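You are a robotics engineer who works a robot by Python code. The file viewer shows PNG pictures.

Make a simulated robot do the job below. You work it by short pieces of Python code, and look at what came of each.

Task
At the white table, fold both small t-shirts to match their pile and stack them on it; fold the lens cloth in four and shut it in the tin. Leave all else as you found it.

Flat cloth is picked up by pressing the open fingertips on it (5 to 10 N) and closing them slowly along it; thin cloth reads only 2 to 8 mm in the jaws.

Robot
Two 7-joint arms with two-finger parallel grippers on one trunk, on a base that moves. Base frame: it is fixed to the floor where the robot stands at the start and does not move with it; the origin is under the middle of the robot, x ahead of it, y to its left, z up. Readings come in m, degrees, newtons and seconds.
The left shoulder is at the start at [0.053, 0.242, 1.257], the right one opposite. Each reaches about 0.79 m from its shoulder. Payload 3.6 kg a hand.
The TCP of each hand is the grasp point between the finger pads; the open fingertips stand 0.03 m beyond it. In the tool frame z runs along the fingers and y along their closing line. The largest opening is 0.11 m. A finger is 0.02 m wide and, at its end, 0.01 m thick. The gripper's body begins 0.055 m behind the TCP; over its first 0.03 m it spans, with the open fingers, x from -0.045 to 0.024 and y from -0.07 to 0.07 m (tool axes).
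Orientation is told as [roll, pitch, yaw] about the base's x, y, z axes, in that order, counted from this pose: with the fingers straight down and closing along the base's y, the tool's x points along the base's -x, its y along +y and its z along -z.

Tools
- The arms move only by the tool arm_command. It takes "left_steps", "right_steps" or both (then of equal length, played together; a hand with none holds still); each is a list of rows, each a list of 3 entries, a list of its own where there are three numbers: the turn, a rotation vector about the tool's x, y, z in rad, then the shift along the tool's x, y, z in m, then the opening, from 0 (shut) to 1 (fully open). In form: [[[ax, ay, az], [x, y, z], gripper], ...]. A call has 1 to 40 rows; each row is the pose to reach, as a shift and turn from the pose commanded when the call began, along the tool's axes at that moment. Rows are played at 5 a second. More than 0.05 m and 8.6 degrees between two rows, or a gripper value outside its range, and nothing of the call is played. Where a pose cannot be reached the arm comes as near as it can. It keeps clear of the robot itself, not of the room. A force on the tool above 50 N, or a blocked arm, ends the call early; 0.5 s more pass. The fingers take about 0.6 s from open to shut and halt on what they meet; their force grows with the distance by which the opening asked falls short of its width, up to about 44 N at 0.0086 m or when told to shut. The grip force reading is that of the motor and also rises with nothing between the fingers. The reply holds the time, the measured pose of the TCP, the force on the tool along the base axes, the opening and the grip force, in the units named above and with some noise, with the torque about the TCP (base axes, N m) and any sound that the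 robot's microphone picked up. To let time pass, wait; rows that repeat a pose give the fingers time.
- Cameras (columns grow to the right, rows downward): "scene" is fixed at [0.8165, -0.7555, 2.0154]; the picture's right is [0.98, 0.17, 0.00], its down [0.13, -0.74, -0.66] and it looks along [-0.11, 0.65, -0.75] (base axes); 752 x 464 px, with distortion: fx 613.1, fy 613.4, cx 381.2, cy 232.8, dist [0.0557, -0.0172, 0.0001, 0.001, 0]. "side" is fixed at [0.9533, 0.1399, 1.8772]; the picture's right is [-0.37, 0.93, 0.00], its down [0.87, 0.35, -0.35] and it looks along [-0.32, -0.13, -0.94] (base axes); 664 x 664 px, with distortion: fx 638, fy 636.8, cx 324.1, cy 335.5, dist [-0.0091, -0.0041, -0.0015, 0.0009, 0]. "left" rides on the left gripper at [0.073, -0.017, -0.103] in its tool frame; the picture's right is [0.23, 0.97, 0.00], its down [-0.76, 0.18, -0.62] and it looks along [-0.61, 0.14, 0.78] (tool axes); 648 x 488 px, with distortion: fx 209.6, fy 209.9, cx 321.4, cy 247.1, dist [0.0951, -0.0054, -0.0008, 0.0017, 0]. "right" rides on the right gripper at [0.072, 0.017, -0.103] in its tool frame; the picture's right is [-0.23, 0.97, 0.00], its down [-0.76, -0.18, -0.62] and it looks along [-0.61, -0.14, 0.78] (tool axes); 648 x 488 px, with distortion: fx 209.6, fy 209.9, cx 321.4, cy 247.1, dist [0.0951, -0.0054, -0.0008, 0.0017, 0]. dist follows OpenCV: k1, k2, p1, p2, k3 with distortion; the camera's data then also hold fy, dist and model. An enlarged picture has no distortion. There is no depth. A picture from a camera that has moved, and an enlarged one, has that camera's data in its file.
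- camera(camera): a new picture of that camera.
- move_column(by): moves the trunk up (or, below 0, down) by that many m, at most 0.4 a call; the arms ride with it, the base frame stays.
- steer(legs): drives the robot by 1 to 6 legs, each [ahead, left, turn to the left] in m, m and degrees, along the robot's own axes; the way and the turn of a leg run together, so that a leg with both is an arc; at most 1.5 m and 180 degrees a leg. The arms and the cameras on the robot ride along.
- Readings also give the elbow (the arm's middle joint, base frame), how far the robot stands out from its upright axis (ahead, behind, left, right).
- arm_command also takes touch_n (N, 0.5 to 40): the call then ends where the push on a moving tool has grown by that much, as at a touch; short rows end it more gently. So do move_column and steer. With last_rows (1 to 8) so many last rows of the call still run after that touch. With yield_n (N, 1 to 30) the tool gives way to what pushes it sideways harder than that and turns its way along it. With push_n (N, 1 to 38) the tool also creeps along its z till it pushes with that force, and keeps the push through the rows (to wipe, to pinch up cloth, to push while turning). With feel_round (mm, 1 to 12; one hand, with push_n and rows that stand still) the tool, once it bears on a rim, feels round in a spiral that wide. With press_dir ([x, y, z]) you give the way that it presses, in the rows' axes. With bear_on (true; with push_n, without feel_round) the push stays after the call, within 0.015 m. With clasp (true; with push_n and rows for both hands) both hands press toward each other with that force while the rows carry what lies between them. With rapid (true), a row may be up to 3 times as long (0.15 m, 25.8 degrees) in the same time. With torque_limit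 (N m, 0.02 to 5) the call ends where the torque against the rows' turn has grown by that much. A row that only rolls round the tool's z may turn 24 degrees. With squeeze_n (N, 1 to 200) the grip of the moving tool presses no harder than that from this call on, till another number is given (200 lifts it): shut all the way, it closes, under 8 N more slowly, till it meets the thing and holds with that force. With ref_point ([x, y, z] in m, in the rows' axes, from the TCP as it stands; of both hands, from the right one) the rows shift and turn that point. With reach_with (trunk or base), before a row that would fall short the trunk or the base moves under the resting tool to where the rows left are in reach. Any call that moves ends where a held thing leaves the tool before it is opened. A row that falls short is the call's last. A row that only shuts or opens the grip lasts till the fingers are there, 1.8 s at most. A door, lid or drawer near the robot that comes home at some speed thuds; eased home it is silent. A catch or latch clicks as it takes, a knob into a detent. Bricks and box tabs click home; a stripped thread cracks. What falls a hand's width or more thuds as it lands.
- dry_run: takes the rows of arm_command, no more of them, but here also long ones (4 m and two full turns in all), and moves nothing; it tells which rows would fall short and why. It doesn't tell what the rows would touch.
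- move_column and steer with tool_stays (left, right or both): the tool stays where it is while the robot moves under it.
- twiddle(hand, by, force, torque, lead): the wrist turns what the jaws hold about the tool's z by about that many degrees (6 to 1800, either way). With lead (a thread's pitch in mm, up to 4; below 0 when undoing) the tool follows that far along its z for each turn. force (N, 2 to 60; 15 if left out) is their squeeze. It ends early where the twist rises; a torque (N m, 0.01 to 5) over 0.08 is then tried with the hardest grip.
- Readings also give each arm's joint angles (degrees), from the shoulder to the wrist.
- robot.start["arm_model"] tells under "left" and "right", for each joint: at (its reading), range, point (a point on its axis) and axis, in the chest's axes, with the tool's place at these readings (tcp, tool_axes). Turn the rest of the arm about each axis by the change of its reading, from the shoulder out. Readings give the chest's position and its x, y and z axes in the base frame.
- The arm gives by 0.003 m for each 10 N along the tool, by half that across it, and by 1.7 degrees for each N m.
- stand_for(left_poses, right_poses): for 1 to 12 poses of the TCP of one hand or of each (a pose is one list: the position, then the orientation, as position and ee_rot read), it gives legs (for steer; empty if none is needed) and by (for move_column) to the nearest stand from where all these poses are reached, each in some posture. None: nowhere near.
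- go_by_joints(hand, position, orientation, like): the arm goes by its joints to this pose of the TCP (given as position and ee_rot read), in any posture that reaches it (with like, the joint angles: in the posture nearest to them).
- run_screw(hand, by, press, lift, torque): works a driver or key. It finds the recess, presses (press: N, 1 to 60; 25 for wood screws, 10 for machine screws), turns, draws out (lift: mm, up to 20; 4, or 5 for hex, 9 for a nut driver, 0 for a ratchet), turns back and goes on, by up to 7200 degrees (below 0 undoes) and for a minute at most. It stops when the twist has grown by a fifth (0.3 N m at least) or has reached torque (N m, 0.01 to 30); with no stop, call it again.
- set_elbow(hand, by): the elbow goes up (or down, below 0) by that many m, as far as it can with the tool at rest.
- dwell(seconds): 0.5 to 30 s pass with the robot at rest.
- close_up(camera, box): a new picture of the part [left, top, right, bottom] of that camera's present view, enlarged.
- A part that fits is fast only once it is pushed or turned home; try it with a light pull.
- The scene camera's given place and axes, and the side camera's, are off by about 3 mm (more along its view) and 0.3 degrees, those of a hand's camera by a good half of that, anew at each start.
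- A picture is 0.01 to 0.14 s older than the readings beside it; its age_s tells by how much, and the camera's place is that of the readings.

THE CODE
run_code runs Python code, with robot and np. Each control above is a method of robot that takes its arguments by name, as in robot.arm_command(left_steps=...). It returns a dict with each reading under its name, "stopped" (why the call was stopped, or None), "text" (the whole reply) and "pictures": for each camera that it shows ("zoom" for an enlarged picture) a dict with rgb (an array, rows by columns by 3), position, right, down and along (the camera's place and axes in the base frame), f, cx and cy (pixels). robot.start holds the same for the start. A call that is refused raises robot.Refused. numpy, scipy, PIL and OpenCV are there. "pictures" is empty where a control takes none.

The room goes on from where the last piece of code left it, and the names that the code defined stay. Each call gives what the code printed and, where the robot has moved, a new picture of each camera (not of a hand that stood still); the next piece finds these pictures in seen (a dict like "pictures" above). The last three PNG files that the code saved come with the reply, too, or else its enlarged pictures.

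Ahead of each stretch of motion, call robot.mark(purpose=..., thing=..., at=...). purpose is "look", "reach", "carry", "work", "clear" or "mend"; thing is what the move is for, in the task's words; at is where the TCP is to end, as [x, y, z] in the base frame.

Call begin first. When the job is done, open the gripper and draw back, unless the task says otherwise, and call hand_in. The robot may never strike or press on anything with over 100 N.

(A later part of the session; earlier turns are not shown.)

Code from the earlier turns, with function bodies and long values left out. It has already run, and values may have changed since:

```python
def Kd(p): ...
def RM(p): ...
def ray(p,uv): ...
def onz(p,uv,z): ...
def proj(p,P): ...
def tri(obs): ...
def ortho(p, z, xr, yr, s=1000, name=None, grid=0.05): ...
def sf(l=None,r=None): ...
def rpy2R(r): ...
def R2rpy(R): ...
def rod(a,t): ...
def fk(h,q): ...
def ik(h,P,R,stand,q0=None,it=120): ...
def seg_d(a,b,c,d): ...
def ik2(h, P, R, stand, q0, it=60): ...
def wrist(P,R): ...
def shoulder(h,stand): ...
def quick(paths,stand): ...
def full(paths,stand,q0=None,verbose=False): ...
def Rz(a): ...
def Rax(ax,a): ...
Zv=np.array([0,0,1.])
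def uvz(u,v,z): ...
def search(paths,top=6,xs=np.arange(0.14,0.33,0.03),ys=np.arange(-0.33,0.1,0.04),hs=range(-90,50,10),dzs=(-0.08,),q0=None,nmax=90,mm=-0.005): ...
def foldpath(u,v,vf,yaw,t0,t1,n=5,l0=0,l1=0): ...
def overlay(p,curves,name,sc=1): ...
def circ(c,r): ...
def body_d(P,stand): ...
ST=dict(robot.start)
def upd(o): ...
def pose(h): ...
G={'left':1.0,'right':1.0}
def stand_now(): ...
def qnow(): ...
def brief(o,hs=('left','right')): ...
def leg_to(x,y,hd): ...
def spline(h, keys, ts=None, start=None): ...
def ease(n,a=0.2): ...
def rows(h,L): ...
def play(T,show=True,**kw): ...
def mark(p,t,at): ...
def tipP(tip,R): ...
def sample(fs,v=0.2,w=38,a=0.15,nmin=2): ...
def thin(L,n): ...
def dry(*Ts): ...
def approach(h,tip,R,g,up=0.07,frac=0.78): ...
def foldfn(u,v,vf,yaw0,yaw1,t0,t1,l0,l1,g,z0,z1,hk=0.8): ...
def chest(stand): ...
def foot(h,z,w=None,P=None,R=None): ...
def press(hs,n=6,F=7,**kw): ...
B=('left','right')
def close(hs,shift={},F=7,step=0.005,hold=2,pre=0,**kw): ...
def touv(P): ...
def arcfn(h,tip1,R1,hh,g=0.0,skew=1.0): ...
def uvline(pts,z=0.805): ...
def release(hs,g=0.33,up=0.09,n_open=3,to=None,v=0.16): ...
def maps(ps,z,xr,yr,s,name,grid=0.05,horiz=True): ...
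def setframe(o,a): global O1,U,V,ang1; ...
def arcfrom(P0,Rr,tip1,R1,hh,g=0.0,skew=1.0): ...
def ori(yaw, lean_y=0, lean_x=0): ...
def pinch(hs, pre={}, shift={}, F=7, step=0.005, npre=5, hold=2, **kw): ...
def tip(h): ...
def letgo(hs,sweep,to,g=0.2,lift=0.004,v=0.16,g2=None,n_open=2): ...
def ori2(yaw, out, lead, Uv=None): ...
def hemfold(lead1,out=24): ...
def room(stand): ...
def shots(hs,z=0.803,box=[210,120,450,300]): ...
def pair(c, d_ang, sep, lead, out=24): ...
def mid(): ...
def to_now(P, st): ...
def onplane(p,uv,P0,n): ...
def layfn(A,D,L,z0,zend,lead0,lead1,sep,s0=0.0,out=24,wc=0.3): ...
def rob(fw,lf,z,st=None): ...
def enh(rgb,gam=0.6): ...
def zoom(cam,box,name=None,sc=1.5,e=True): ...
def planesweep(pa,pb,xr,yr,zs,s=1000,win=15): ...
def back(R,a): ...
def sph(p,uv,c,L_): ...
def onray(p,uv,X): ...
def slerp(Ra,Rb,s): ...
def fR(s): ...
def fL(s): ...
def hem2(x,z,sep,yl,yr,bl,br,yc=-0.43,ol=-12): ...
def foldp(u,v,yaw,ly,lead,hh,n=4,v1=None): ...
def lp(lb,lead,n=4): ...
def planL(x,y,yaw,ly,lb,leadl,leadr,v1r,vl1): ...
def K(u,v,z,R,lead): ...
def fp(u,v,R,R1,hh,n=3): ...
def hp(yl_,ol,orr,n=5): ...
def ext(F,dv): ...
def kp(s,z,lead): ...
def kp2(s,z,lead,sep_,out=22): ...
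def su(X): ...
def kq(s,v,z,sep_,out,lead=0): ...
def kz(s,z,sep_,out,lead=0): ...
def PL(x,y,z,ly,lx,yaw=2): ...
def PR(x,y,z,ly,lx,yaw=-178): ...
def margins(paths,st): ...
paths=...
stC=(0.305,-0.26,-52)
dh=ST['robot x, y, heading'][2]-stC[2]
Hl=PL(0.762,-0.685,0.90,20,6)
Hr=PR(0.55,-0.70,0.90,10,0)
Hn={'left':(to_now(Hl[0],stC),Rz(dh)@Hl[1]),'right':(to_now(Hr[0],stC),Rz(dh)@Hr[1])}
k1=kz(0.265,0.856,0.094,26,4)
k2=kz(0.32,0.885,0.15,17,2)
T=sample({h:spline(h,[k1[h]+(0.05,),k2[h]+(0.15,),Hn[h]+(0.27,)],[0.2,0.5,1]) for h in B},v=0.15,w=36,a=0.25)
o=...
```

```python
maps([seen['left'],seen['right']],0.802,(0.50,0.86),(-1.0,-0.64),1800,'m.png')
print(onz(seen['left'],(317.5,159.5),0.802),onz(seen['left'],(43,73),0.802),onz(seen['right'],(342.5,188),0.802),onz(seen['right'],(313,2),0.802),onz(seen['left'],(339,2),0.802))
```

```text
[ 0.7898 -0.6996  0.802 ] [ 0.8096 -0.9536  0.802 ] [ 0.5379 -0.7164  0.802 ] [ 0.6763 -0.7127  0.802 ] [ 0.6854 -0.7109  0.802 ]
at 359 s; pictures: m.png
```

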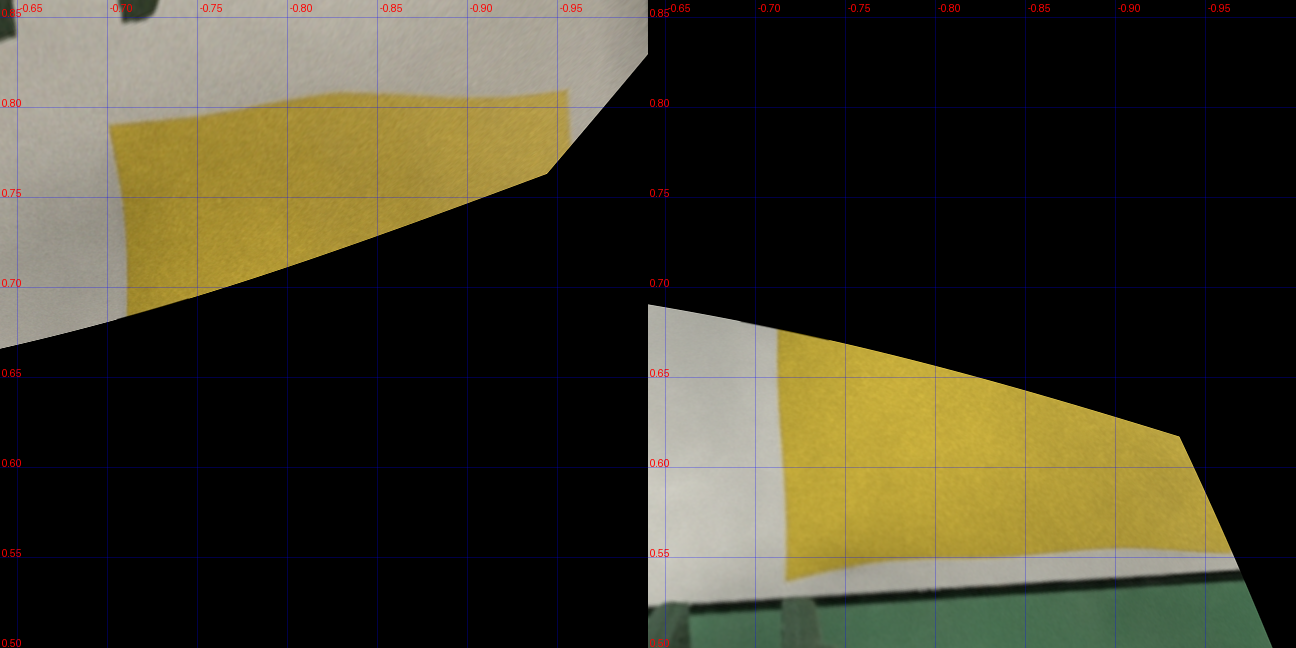

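```python
gc=0.023/0.11
Ra=ori(5,27,0);Rb=ori(-177,-8,0)
tl=np.array([0.775,-0.7215,0.806]);tr=np.array([0.558,-0.733,0.802])
ta=tl-0.014/abs(Ra[2,2])*Ra[:,2];tb=tr-0.014/abs(Rb[2,2])*Rb[:,2]
T=sample({'left':approach('left',ta,Ra,gc,up=0.025,frac=0.7),'right':approach('right',tb,Rb,gc,up=0.025,frac=0.7)},v=0.12)
T2={'left':[(tipP(tl+[0.002,-0.01,-0.003],Ra),Ra,0),PL(0.778,-0.55,0.83,16,4)+(0,),PL(0.778,-0.385,0.825,10,0)+(0,),PL(0.778,-0.49,0.90,10,-5)+(0,),PL(0.778,-0.60,0.812,16,-15)+(0,)],
    'right':[(tipP(tr+[0,-0.01,0],Rb),Rb,0),PR(0.56,-0.56,0.83,8,0)+(0,),PR(0.56,-0.395,0.825,6,-4)+(0,),PR(0.56,-0.50,0.90,10,-8)+(0,),PR(0.56,-0.61,0.812,14,-15)+(0,)]}
o=dry(T,T2)
if 'every row' in o['text']:
    o=play(T);shots(B,z=0.802)
```

```text
dry [5, 5] : left hand would fall short: row 4, 5, 6 (row 4: the arm is stretched; short by 0.006 m and 0.0 degrees; another posture of the arm reaches the last pose; with reach_with the robot looks for a place from which the rows are in reach)
at 359 s; pictures: scene, side
```

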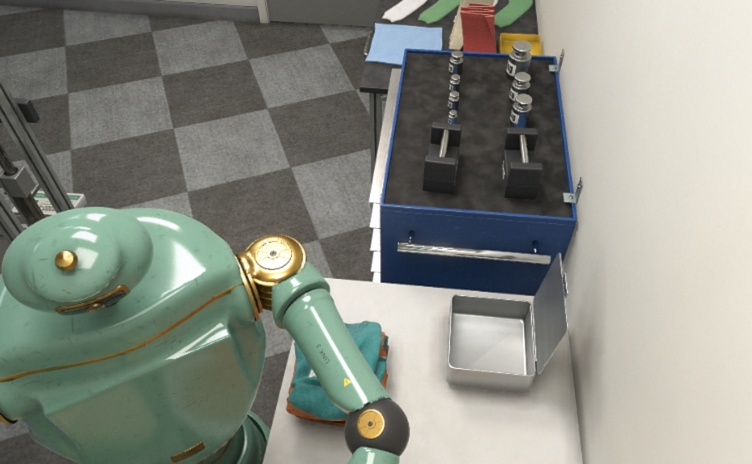

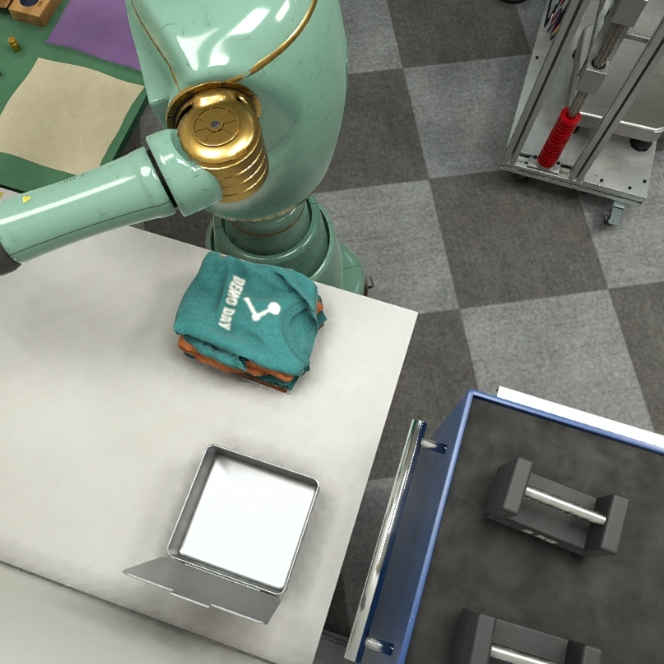

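```python
Ra=ori(-25,25,0)
tl=np.array([0.777,-0.727,0.808])
ta=tl-0.013/abs(Ra[2,2])*Ra[:,2]
T=sample({'left':approach('left',ta,Ra,gc,up=0.02,frac=0.75),'right':approach('right',tb,Rb,gc,up=0.025,frac=0.75)},v=0.12)
T2={'left':[(tipP(tl+[-0.002,-0.008,-0.004],Ra),Ra,0),PL(0.778,-0.56,0.83,16,0,-25)+(0,),PL(0.778,-0.39,0.825,10,0,-25)+(0,),PL(0.778,-0.49,0.90,10,-5,-5)+(0,),PL(0.778,-0.60,0.812,14,-12,10)+(0,)],
    'right':T2['right']}
o=dry(T,T2)
if 'every row' in o['text']:
    o=play(T);shots(B,z=0.802)
```

```text
dry [6, 5] : every row is in reach
t 360.5 stopped None base [0.3052, -0.2573, -52.2] chest [0.3326, -0.2963, 1.2078]
  left [0.7604, -0.7191, 0.8481] [0.1, -25.1, -25.2] F [-0.1, 0.3, -0.2] w 0.023 gf 0.0 q [85.4, 0.6, -110.1, 46.8, -133.1, 74.0, -114.6]
  right [0.5523, -0.734, 0.8459] [-0.2, 8.1, -177.3] F [0.2, 0.3, 0.2] w 0.0229 gf 0.1 q [83.5, 23.6, -100.9, 81.3, -122.5, 75.4, -15.2]
  > left joints allow a turn about the tool's z of: [60.0, -300.0]
  > right joints allow a turn about the tool's z of: [210.0, -160.0]
at 360 s; pictures: scene, right, left, side, left.png, right.png
```

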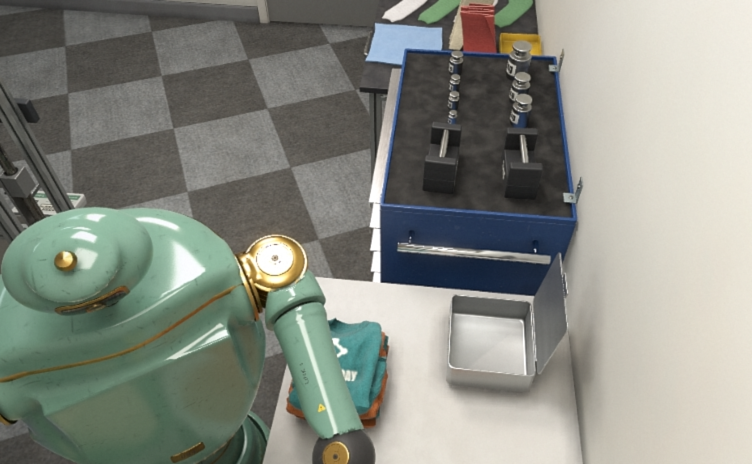

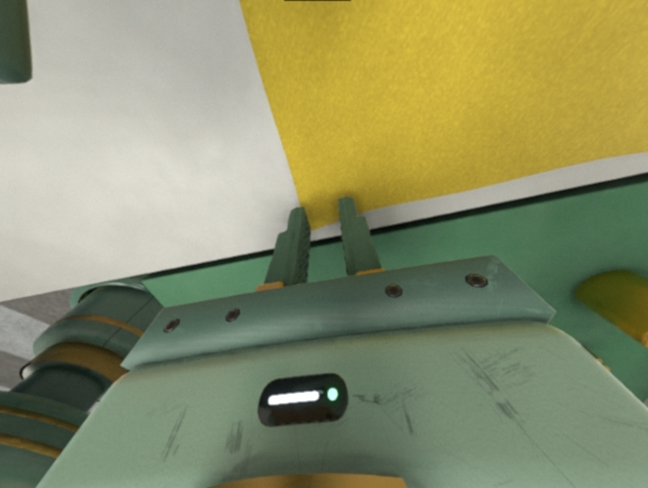

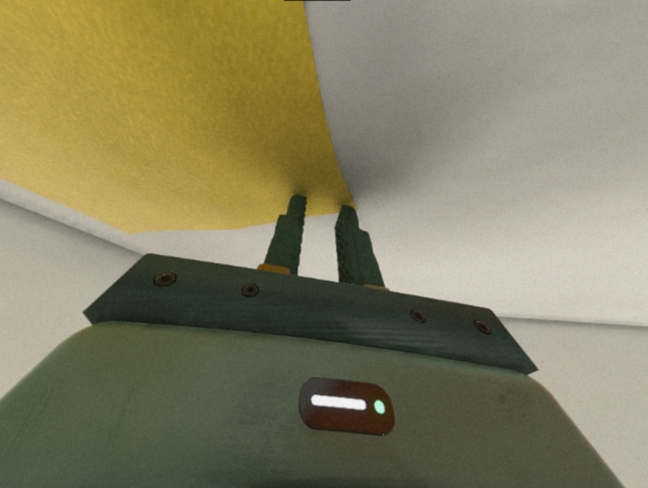

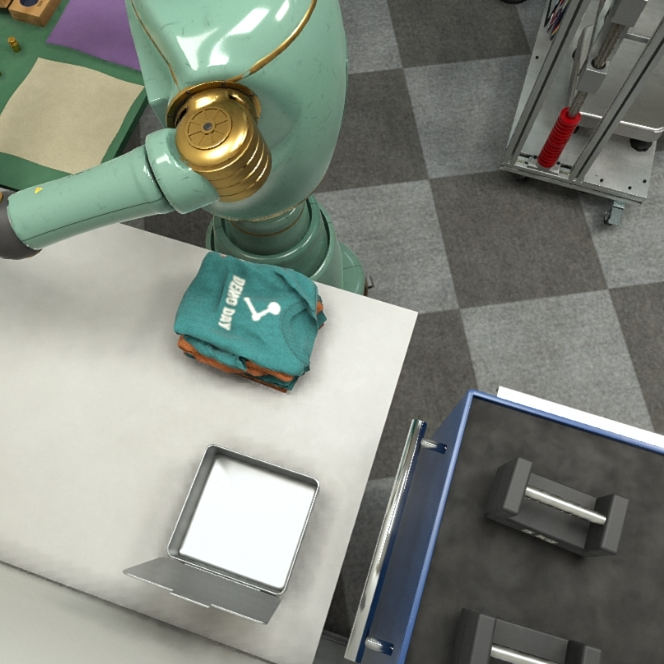

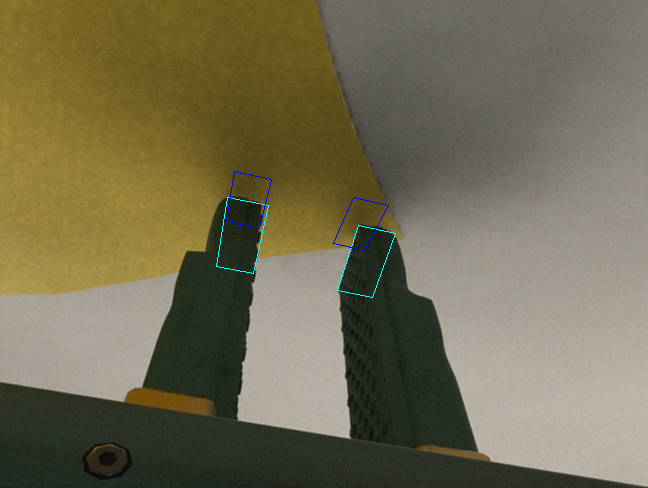

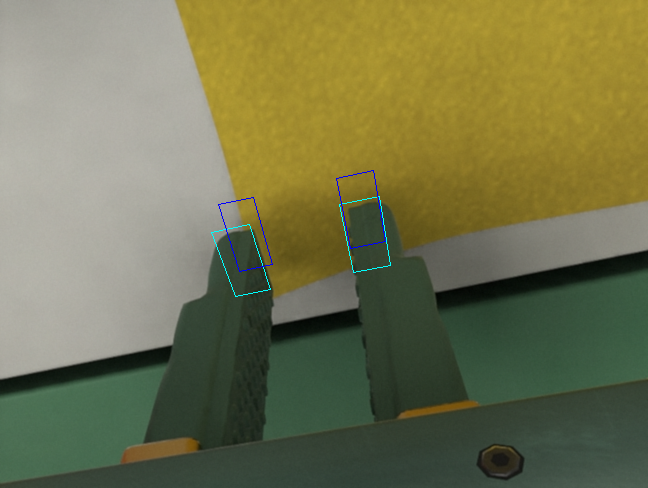

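```python
yl=Rz(-25)[:,1]
mark('work','lens cloth',tipP(tl,Ra))
o=pinch(B,pre={'left':-0.001*yl+[-0.002,0.001,0],'right':np.array([0.004,-0.001,0])},shift={'left':-0.004*yl,'right':np.array([0,-0.004,0])},F=7,npre=7,step=0.0035)
for h in B: zoom(h,[210,120,450,300],h+'.png',sc=1,e=False);print(tip(h))
```

```text
t 369.8 stopped None base [0.3052, -0.2573, -52.2] chest [0.3319, -0.2947, 1.2079]
  left [0.7607, -0.7243, 0.8394] [-0.1, -25.3, -25.0] F [-0.7, 1.4, 7.2] w 0.0016 gf 44.3 q [83.5, -2.0, -109.7, 40.9, -132.2, 72.2, -116.4]
  right [0.5592, -0.7377, 0.8318] [-0.1, 8.3, -176.7] F [0.9, 0.5, 6.8] w 0.0 gf 33.9 q [81.8, 21.6, -100.8, 76.8, -121.9, 73.7, -17.4]
  > left joints allow a turn about the tool's z of: [60.0, -300.0]
  > right joints allow a turn about the tool's z of: [210.0, -160.0]
[ 0.7723 -0.7298  0.8123]
[ 0.5635 -0.7374  0.8021]
at 370 s; pictures: scene, right, left, side, left.png, right.png
```

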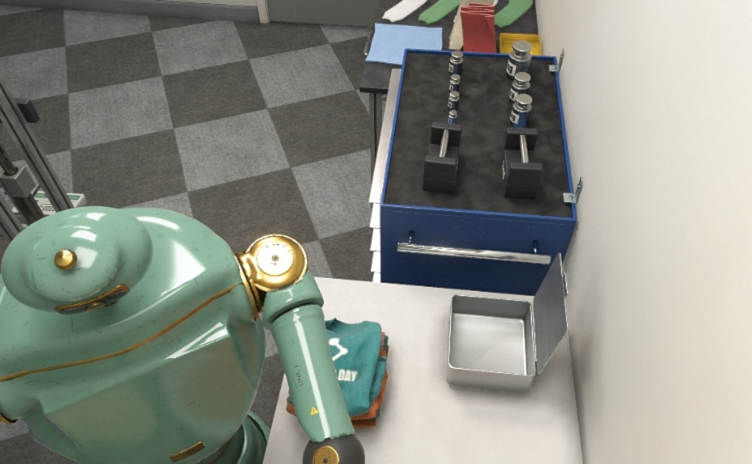

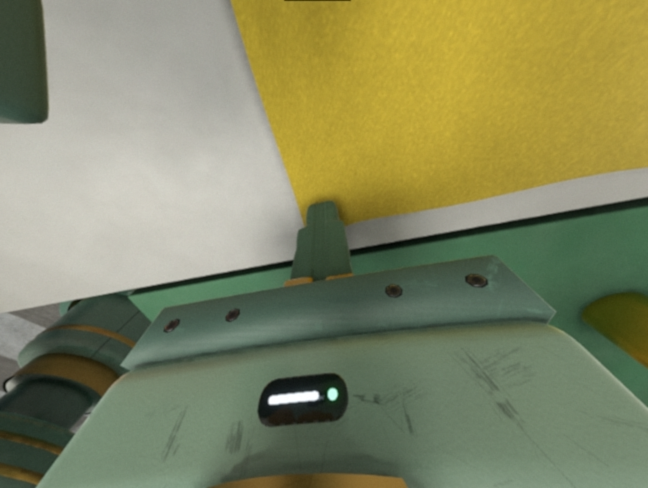

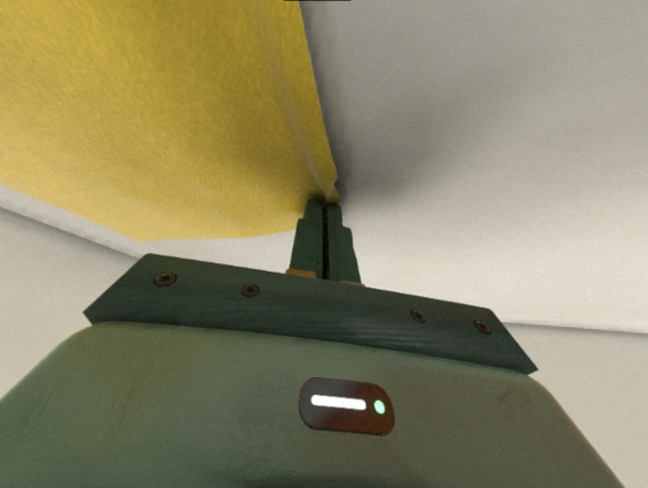

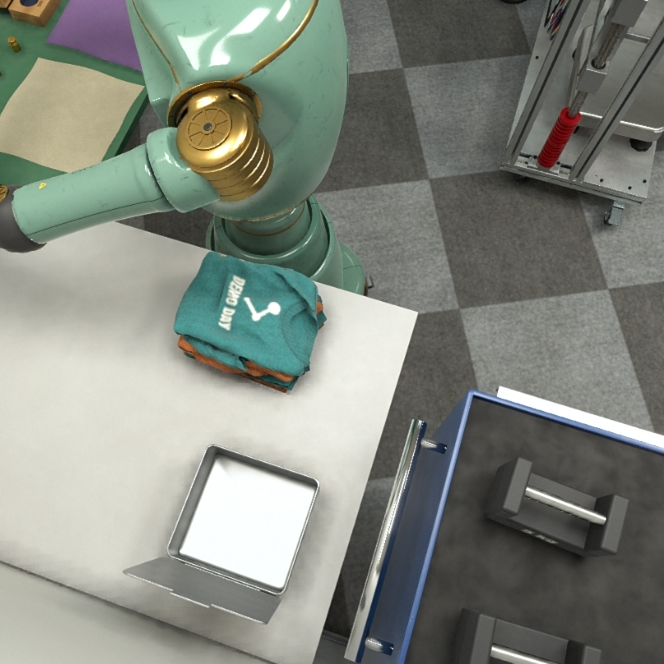

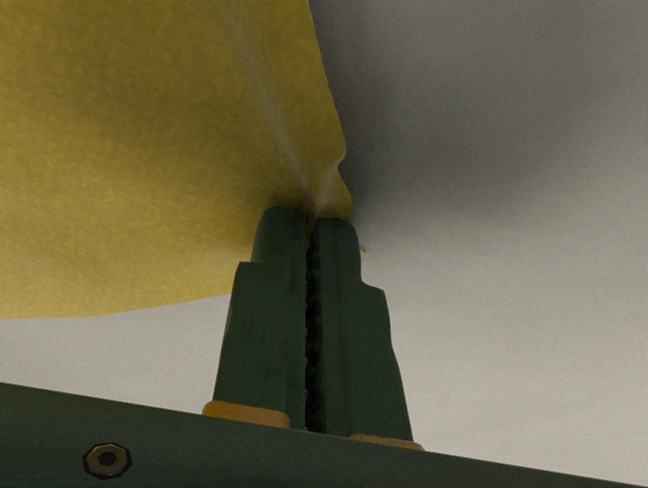

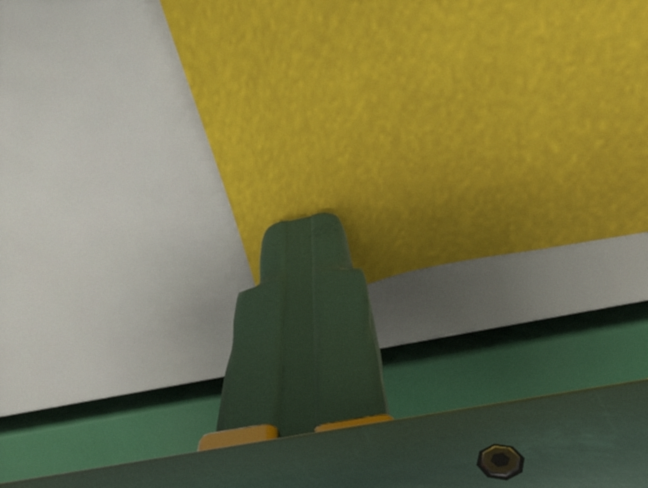

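```python
Rb=ori(-177,-4,0);g2=0.036/0.11
P,R=pose('right')
T={'right':[(P+0.006*Zv,R,0.05),(tipP([0.565,-0.743,0.811],Rb),Rb,0.2),(tipP([0.566,-0.747,0.810],Rb),Rb,g2),(tipP([0.566,-0.747,0.807],Rb),Rb,g2)]}
mark('mend','lens cloth',tipP([0.566,-0.747,0.802],Rb))
o=play(T,show=False)
shots(['right'],z=0.801)
o=pinch(['right'],F=8.5,npre=5,step=0.004)
zoom('right',[210,120,450,300],'b.png',sc=1,e=False);print(tip('right'))
```

```text
t 377.0 stopped None base [0.3052, -0.2573, -52.2] chest [0.3319, -0.2947, 1.208]
  right [0.564, -0.7473, 0.8308] [0.1, 3.8, -177.2] F [-0.2, 0.3, 8.5] w 0.0018 gf 43.7 q [83.1, 17.5, -102.5, 69.8, -119.8, 78.0, -21.7]
  > right joints allow a turn about the tool's z of: [210.0, -150.0]
[ 0.566  -0.7473  0.8009]
at 377 s; pictures: scene, right, side, right.png, b.png
```

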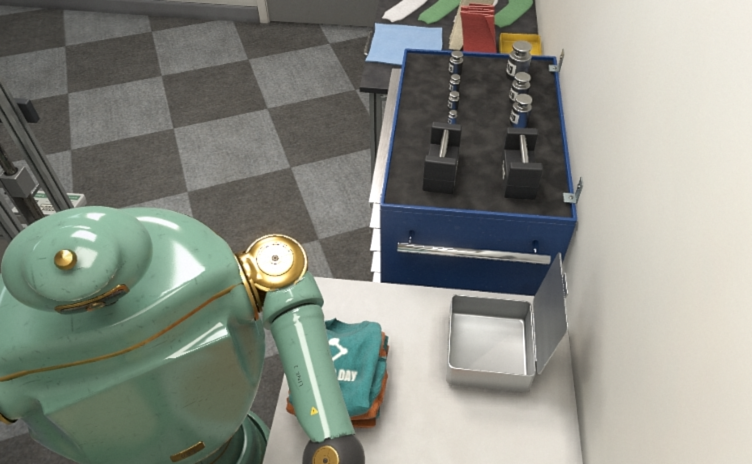

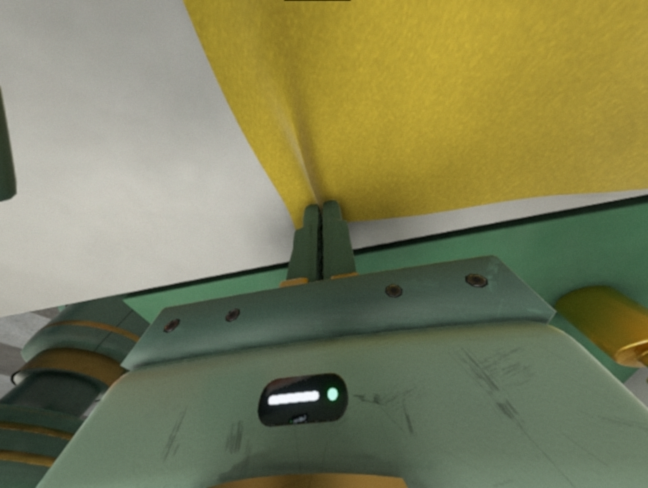

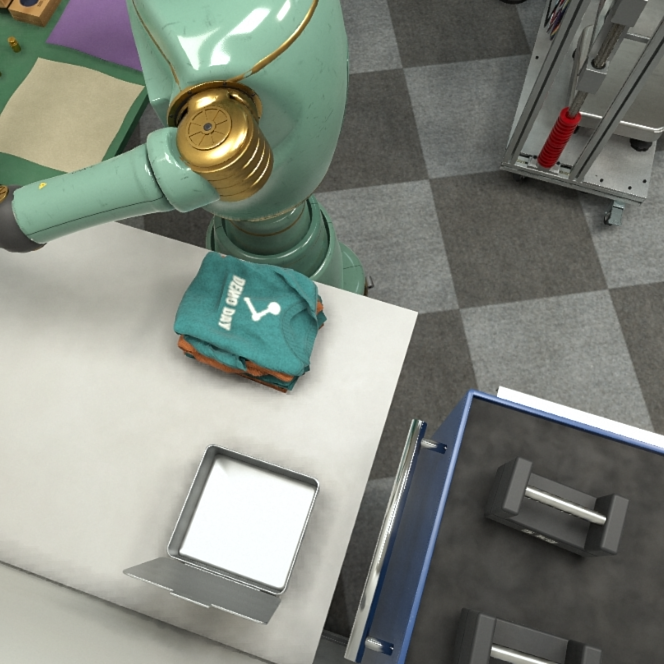

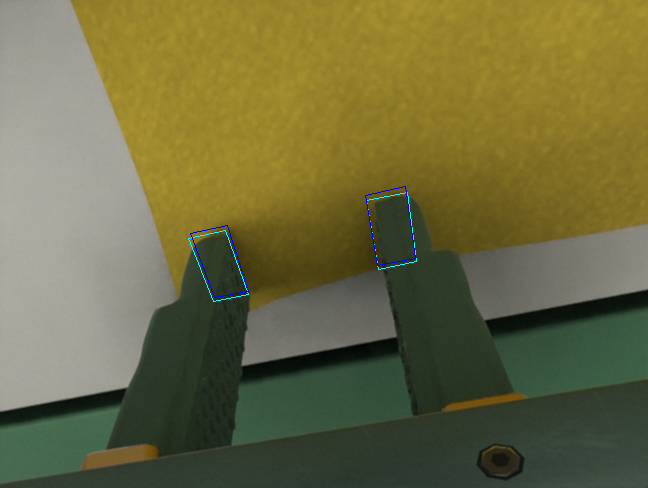

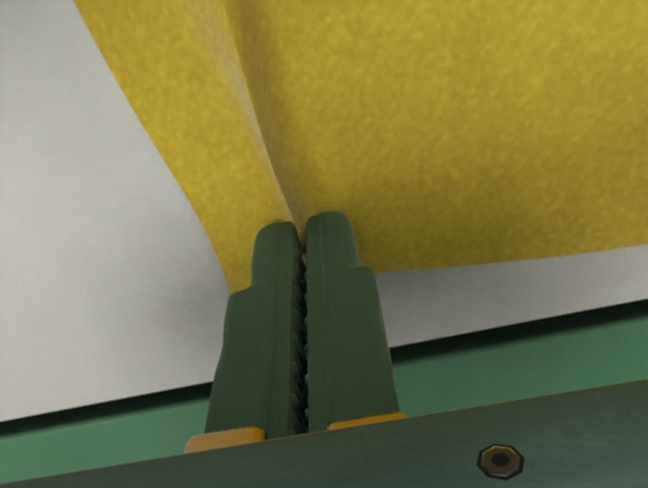

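```python
Pl0,Rl0=pose('left');Pr0,Rr0=pose('right')
tl0=tip('left');tr0=tip('right');print(tl0-tr0)
def CP(dx,y,h,lead=0):
    # rigid pair; y = right tip's y, h = height of the tips over their table contact; lead: wrists toward +y
    o={}
    for hnd,t0,R in(('left',tl0,Rl0),('right',tr0,Rr0)):
        R1=Rax([1,0,0],-lead)@R;o[hnd]=(tipP(t0+[dx,y-tr0[1],h],R1),R1,0)
    return o
ks=[CP(0.002,-0.742,0.05),CP(0.008,-0.71,0.14),CP(0.016,-0.62,0.215),CP(0.022,-0.51,0.24),CP(0.025,-0.43,0.243)]
T=sample({h:spline(h,[k[h] for k in ks],[0.11,0.32,0.57,0.82,1]) for h in B},v=0.13,a=0.25)
T2={h:[k[h] for k in (CP(0.025,-0.47,0.19),CP(0.025,-0.56,0.10),CP(0.025,-0.53,0.08),CP(0.025,-0.45,0.01))] for h in B}
o=dry(T,T2)
if 'every row' in o['text']:
    mark('carry','lens cloth',T['left'][-1][0])
    o=play(T)
```

```text
[0.2064 0.0172 0.0114]
dry [20, 4] : every row is in reach
t 381.8 stopped None base [0.3052, -0.2573, -52.2] chest [0.3329, -0.2957, 1.2069]
  left [0.7873, -0.4085, 1.0798] [-0.1, -24.7, -25.0] F [-1.8, 0.1, -0.4] w 0.0016 gf 43.5 q [130.9, 63.3, -116.6, 135.6, -133.9, 103.0, -114.3]
  right [0.5897, -0.4304, 1.0695] [-0.1, 3.7, -177.3] F [1.1, 0.2, 0.0] w 0.0018 gf 44.1 q [107.6, -7.5, -87.8, 100.8, -116.0, 104.8, 20.6]
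  > left joints allow a turn about the tool's z of: [70.0, -310.0]
  > right joints allow a turn about the tool's z of: [180.0, -190.0]
at 382 s; pictures: scene, right, left, side
```

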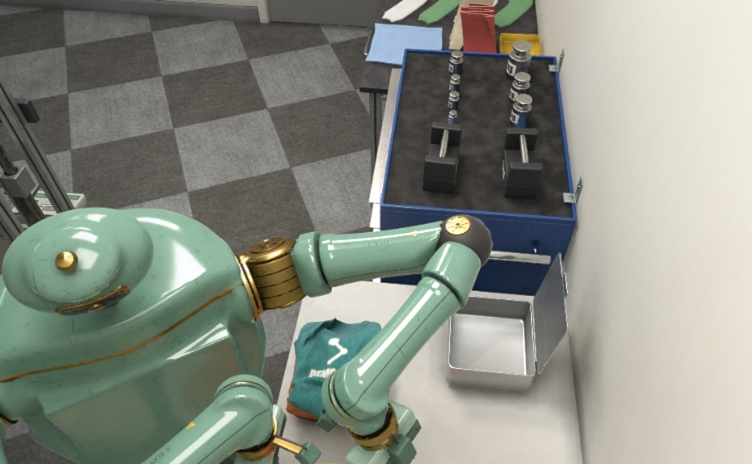

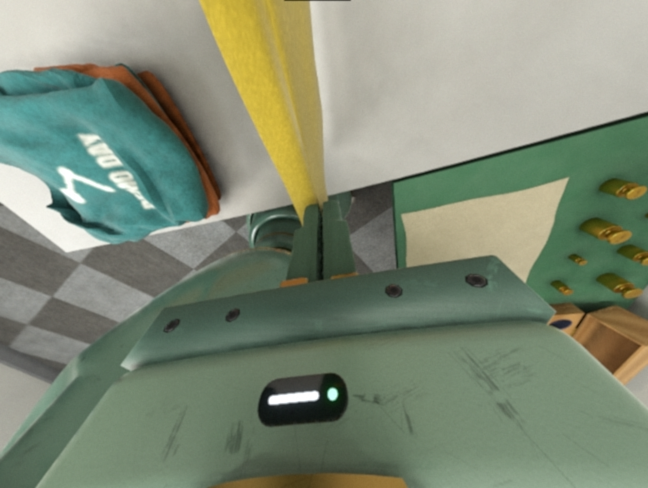

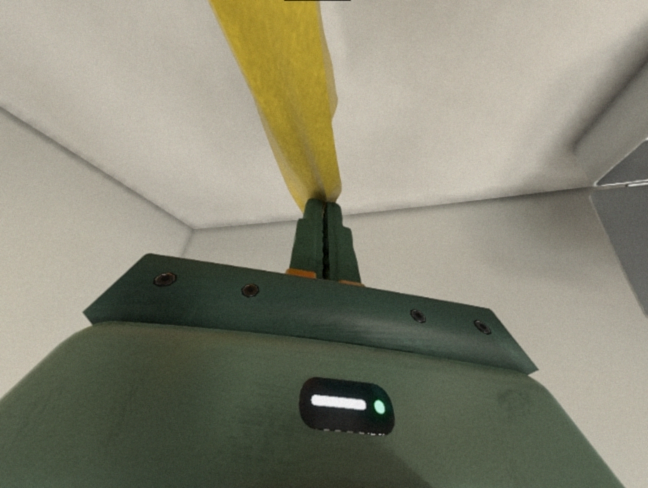

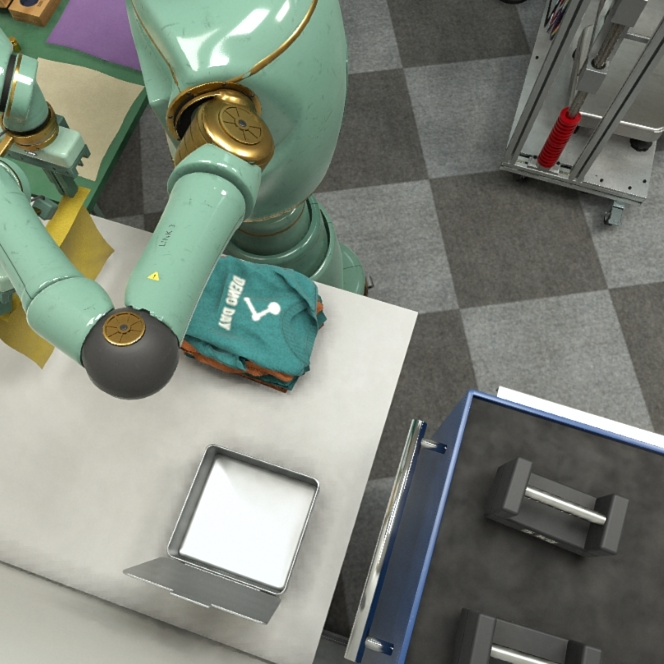

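```python
for z in (0.815,0.83):print(onz(seen['side'],(113,250),z),onz(seen['side'],(42,367),z))
tl0=tl0-np.array([0.002,0,0])
ks=[CP(0.025,-0.432,0.222),CP(0.026,-0.46,0.192),CP(0.029,-0.51,0.15),CP(0.032,-0.555,0.112),CP(0.033,-0.572,0.092)]
T=sample({h:spline(h,[k[h] for k in ks],[0.1,0.3,0.6,0.87,1]) for h in B},v=0.09,a=0.2)
o=dry(T)
if 'every row' in o['text']:
    mark('work','lens cloth first fold',T['left'][-1][0])
    o=play(T)
    psd=zoom('side',[0,190,220,410],'b.png',sc=1.2,e=False)
```

```text
[ 0.5755 -0.4389  0.815 ] [ 0.8258 -0.4439  0.815 ]
[ 0.5808 -0.4308  0.83  ] [ 0.8276 -0.4356  0.83  ]
dry [14] : every row is in reach
t 385.5 stopped None base [0.3052, -0.2573, -52.2] chest [0.3329, -0.2961, 1.2069]
  left [0.7919, -0.5497, 0.9315] [0.1, -25.7, -25.0] F [-0.2, 0.4, -0.2] w 0.0016 gf 44.1 q [103.0, 36.3, -116.2, 105.9, -143.8, 85.4, -98.9]
  right [0.5977, -0.573, 0.9231] [0.6, 3.7, -177.3] F [-0.2, 0.1, 0.4] w 0.0018 gf 44.0 q [94.1, 6.4, -102.8, 93.2, -122.8, 88.5, 7.5]
  > left joints allow a turn about the tool's z of: [90.0, -290.0]
  > right joints allow a turn about the tool's z of: [190.0, -180.0]
at 385 s; pictures: scene, right, left, side, b.png
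```

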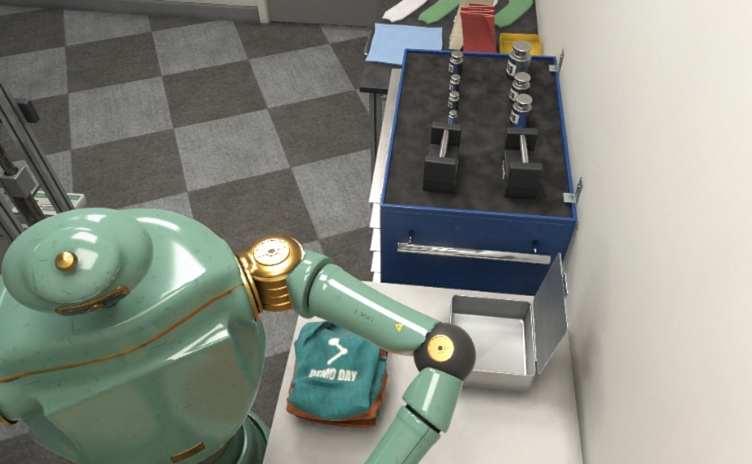

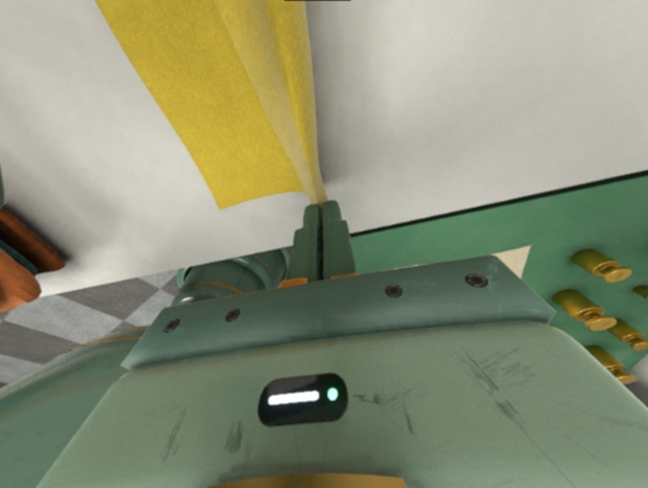

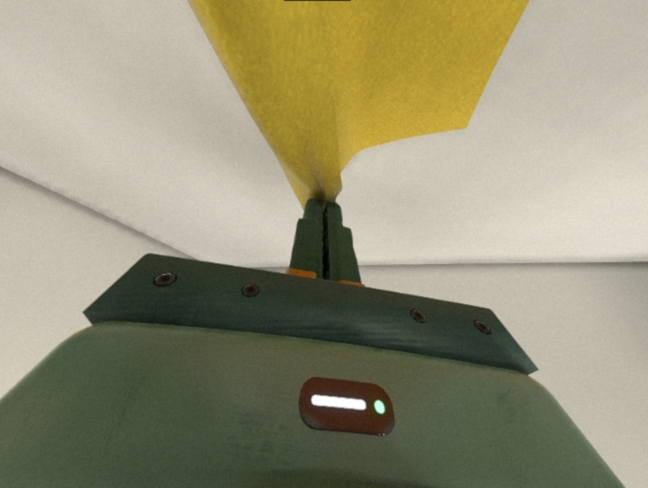

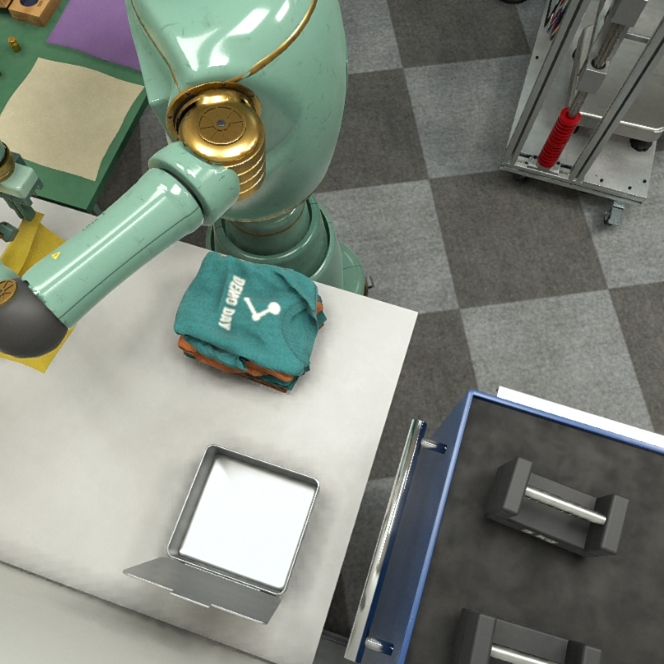

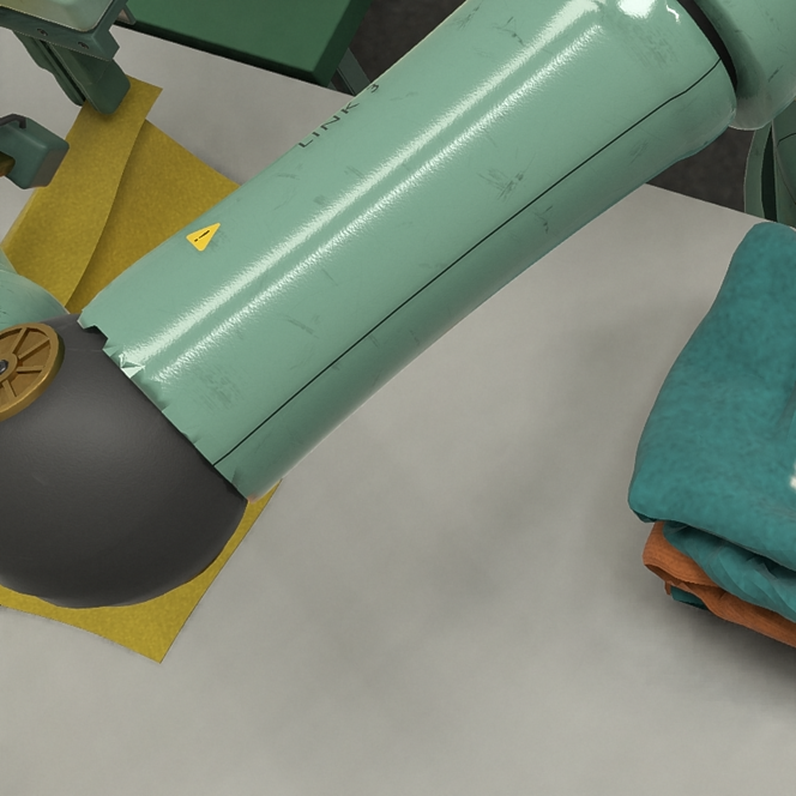

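```python
cB=onz(seen['left'],(467.5,127.5),0.802);cA=onz(seen['right'],(220,209),0.802);print(cB,cA,onz(psd,np.array((161,662))/1.2,0.802))
print(onz(seen['left'],(360,150),0.802),onz(seen['right'],(295,191),0.802),onz(seen['left'],(528,1),0.802),onz(seen['right'],(97,1),0.802))
print(tip('left'),tip('right'))
```

```text
[ 0.8333 -0.4423  0.802 ] [ 0.5825 -0.4502  0.802 ] [ 0.8323 -0.4415  0.802 ]
[ 0.8387 -0.5331  0.802 ] [ 0.5886 -0.5409  0.802 ] [ 0.7635 -0.4397  0.802 ] [ 0.7342 -0.4432  0.802 ]
[ 0.8037 -0.5552  0.9045] [ 0.5996 -0.5732  0.8932]
at 385 s; pictures: none, as the robot has not moved
```

```python
def CP2(dx,y,h,dl):
    o=CP(dx,y,h);o['left']=(o['left'][0]+[0.0,dl,-0.001],o['left'][1],0);return o
ks=[CP2(0.035,-0.548,0.084,-0.001),CP2(0.038,-0.516,0.058,-0.003),CP2(0.040,-0.494,0.027,-0.004),CP2(0.041,-0.487,0.006,-0.004)]
T=sample({h:spline(h,[k[h] for k in ks],[0.2,0.52,0.82,1]) for h in B},v=0.08,a=0.25)
o=dry(T)
if 'every row' in o['text']:
    o=play(T)
    psd=zoom('side',[0,190,220,410],'b.png',sc=1.2,e=False)
```

```text
dry [10] : every row is in reach
t 387.9 stopped None base [0.3052, -0.2573, -52.2] chest [0.333, -0.296, 1.2069]
  left [0.8004, -0.4687, 0.844] [-0.1, -25.3, -24.8] F [-0.4, 0.2, 0.0] w 0.0016 gf 43.8 q [93.3, 46.1, -122.4, 112.8, -157.9, 78.2, -89.3]
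  right [0.6043, -0.4868, 0.8373] [0.0, 4.1, -176.8] F [0.0, 0.0, 0.3] w 0.0018 gf 44.3 q [82.9, -4.8, -108.3, 88.0, -131.4, 83.0, 19.0]
  > left joints allow a turn about the tool's z of: [100.0, -270.0]
  > right joints allow a turn about the tool's z of: [170.0, -200.0]
at 388 s; pictures: scene, right, left, side, b.png
```

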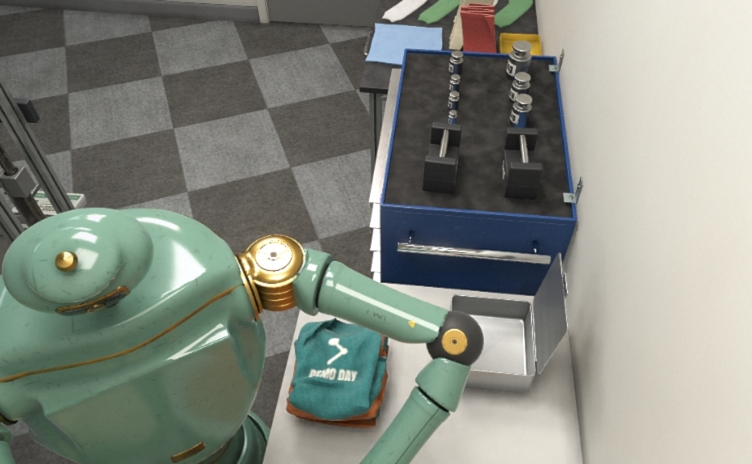

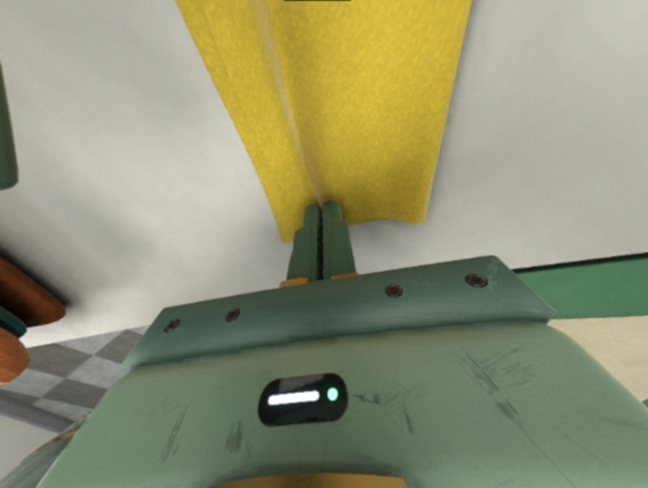

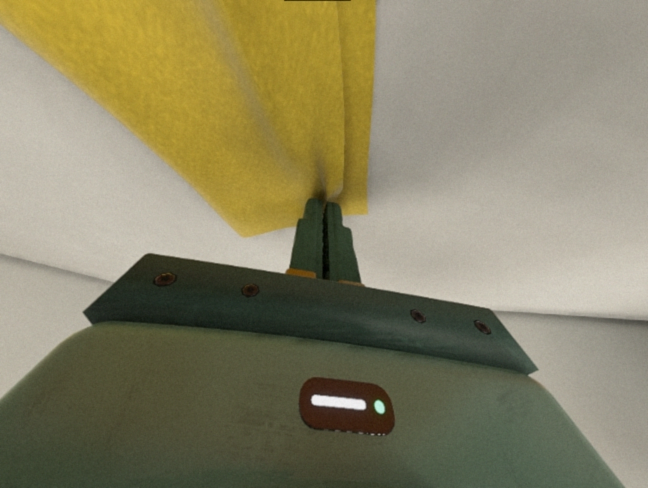

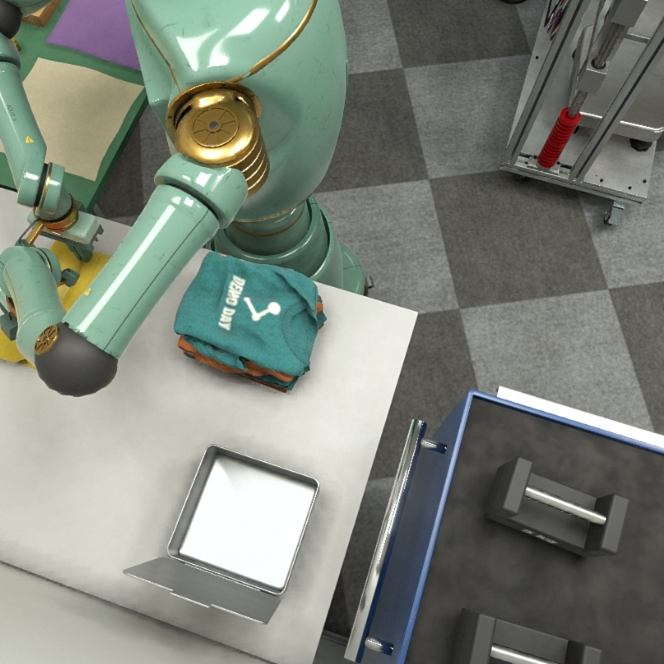

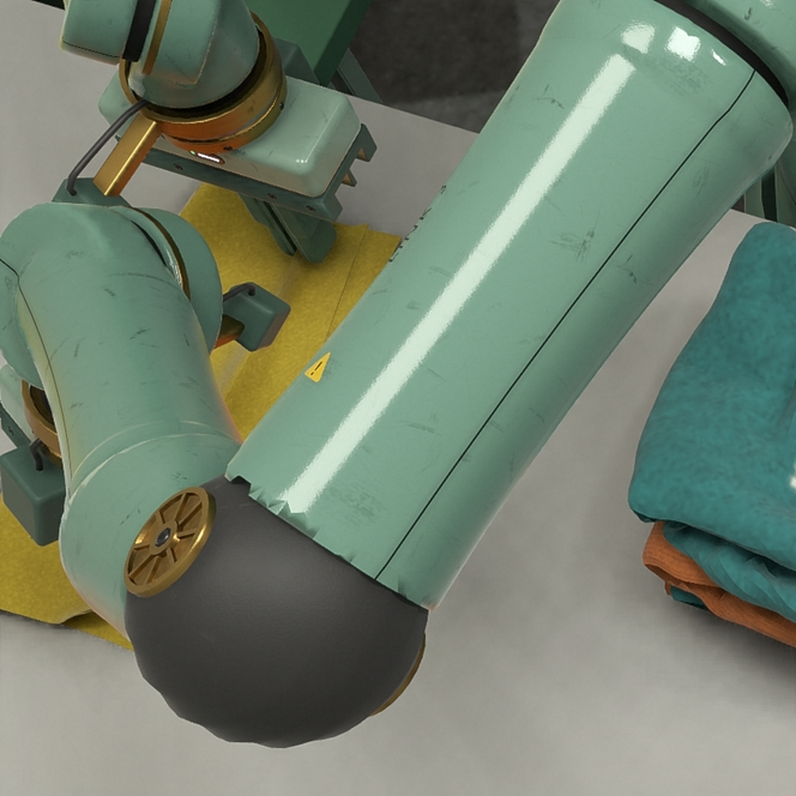

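```python
Pl,Rl=pose('left');Pr,Rr=pose('right');Y=np.array([0,1.,0])
T={'left':[(Pl+0.005*Y-0.003*Zv,Rl,0),(Pl+0.008*Y-0.004*Zv,Rl,0.07),(Pl+0.012*Y-0.004*Zv,Rl,0.14),(Pl+0.015*Y-0.004*Zv,Rl,0.21),(Pl+0.015*Y-0.003*Zv,Rl,0.21)],
   'right':[(Pr+0.004*Y-0.003*Zv,Rr,0),(Pr+0.007*Y-0.004*Zv,Rr,0.08),(Pr+0.011*Y-0.004*Zv,Rr,0.16),(Pr+0.015*Y-0.004*Zv,Rr,0.24),(Pr+0.015*Y-0.003*Zv,Rr,0.24)]}
G0=dict(G);G['left']=0.21;G['right']=0.24
Ra=ori(-88,4);ta=np.array([0.80,-0.50,0.87]);Rb=ori(-140,-3);tb=np.array([0.50,-0.56,0.99])
Rm=ori(-42,19)
fs={'left':spline('left',[(T['left'][-1][0]+0.025*Zv,Rl,0.21),(tipP([0.808,-0.47,0.868],Rm),Rm,0.27),(tipP(ta,Ra),Ra,0.35)],[0.18,0.42,1],start=(T['left'][-1][0],Rl)),
    'right':spline('right',[(T['right'][-1][0]+0.03*Zv,Rr,0.24),(tipP([0.575,-0.49,0.90],ori(-168,-4)),ori(-168,-4),0.3),(tipP(tb,Rb),Rb,0.5)],[0.18,0.42,1],start=(T['right'][-1][0],Rr))}
G.update(G0)
T2=sample(fs,v=0.15,w=38,a=0.25)
T={h:T[h]+T2[h] for h in B}
o=dry(T)
# from which stands could the left hand pinch there, fold into the tin and reach the lid?
def TL(x,y,z,yaw,ly=0,lx=0):R=ori(yaw,ly,lx);return (tipP([x,y,z],R),R)
pp={'left':[TL(0.805,-0.51,0.803,-88,4),TL(0.76,-0.50,1.04,-80,4),TL(0.85,-0.25,1.11,-40,5),TL(0.926,0.055,1.11,4,8),TL(0.926,0.055,1.02,4,8),TL(0.93,-0.07,0.89,4,8),TL(0.925,0.025,0.81,4,8)]}
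for st in [stand_now(),(0.31,-0.257,-35,-0.05),(0.316,-0.257,-20,-0.05),(0.316,-0.257,-5,-0.05)]:
    print(np.round(st,2));margins(pp,st);print(full(pp,st,qnow()))
```

```text
dry [18] : every row is in reach
[  0.31  -0.26 -52.2   -0.05]
left [(0.13, 0.274), (0.199, 0.215), (0.262, 0.25), (0.159, 0.411), (0.176, 0.398), (0.209, 0.338), (0.156, 0.38)]
(np.float64(0.0491), np.float64(1.7), 9)
[  0.31  -0.26 -35.    -0.05]
left [(0.062, 0.295), (0.127, 0.236), (0.213, 0.243), (0.157, 0.383), (0.173, 0.369), (0.185, 0.32), (0.148, 0.36)]
(np.float64(0.0869), np.float64(1.7), 9)
[  0.32  -0.26 -20.    -0.05]
left [(0.005, 0.294), (0.067, 0.232), (0.159, 0.249), (0.131, 0.368), (0.146, 0.354), (0.144, 0.315), (0.12, 0.351)]
(np.float64(0.0713), np.float64(1.7), 9)
[ 0.32 -0.26 -5.   -0.05]
left [(-0.052, 0.272), (0.009, 0.21), (0.096, 0.27), (0.081, 0.37), (0.095, 0.356), (0.086, 0.327), (0.07, 0.358)]
(np.float64(0.099), np.float64(1.7), 9)
at 388 s; pictures: scene, side
```

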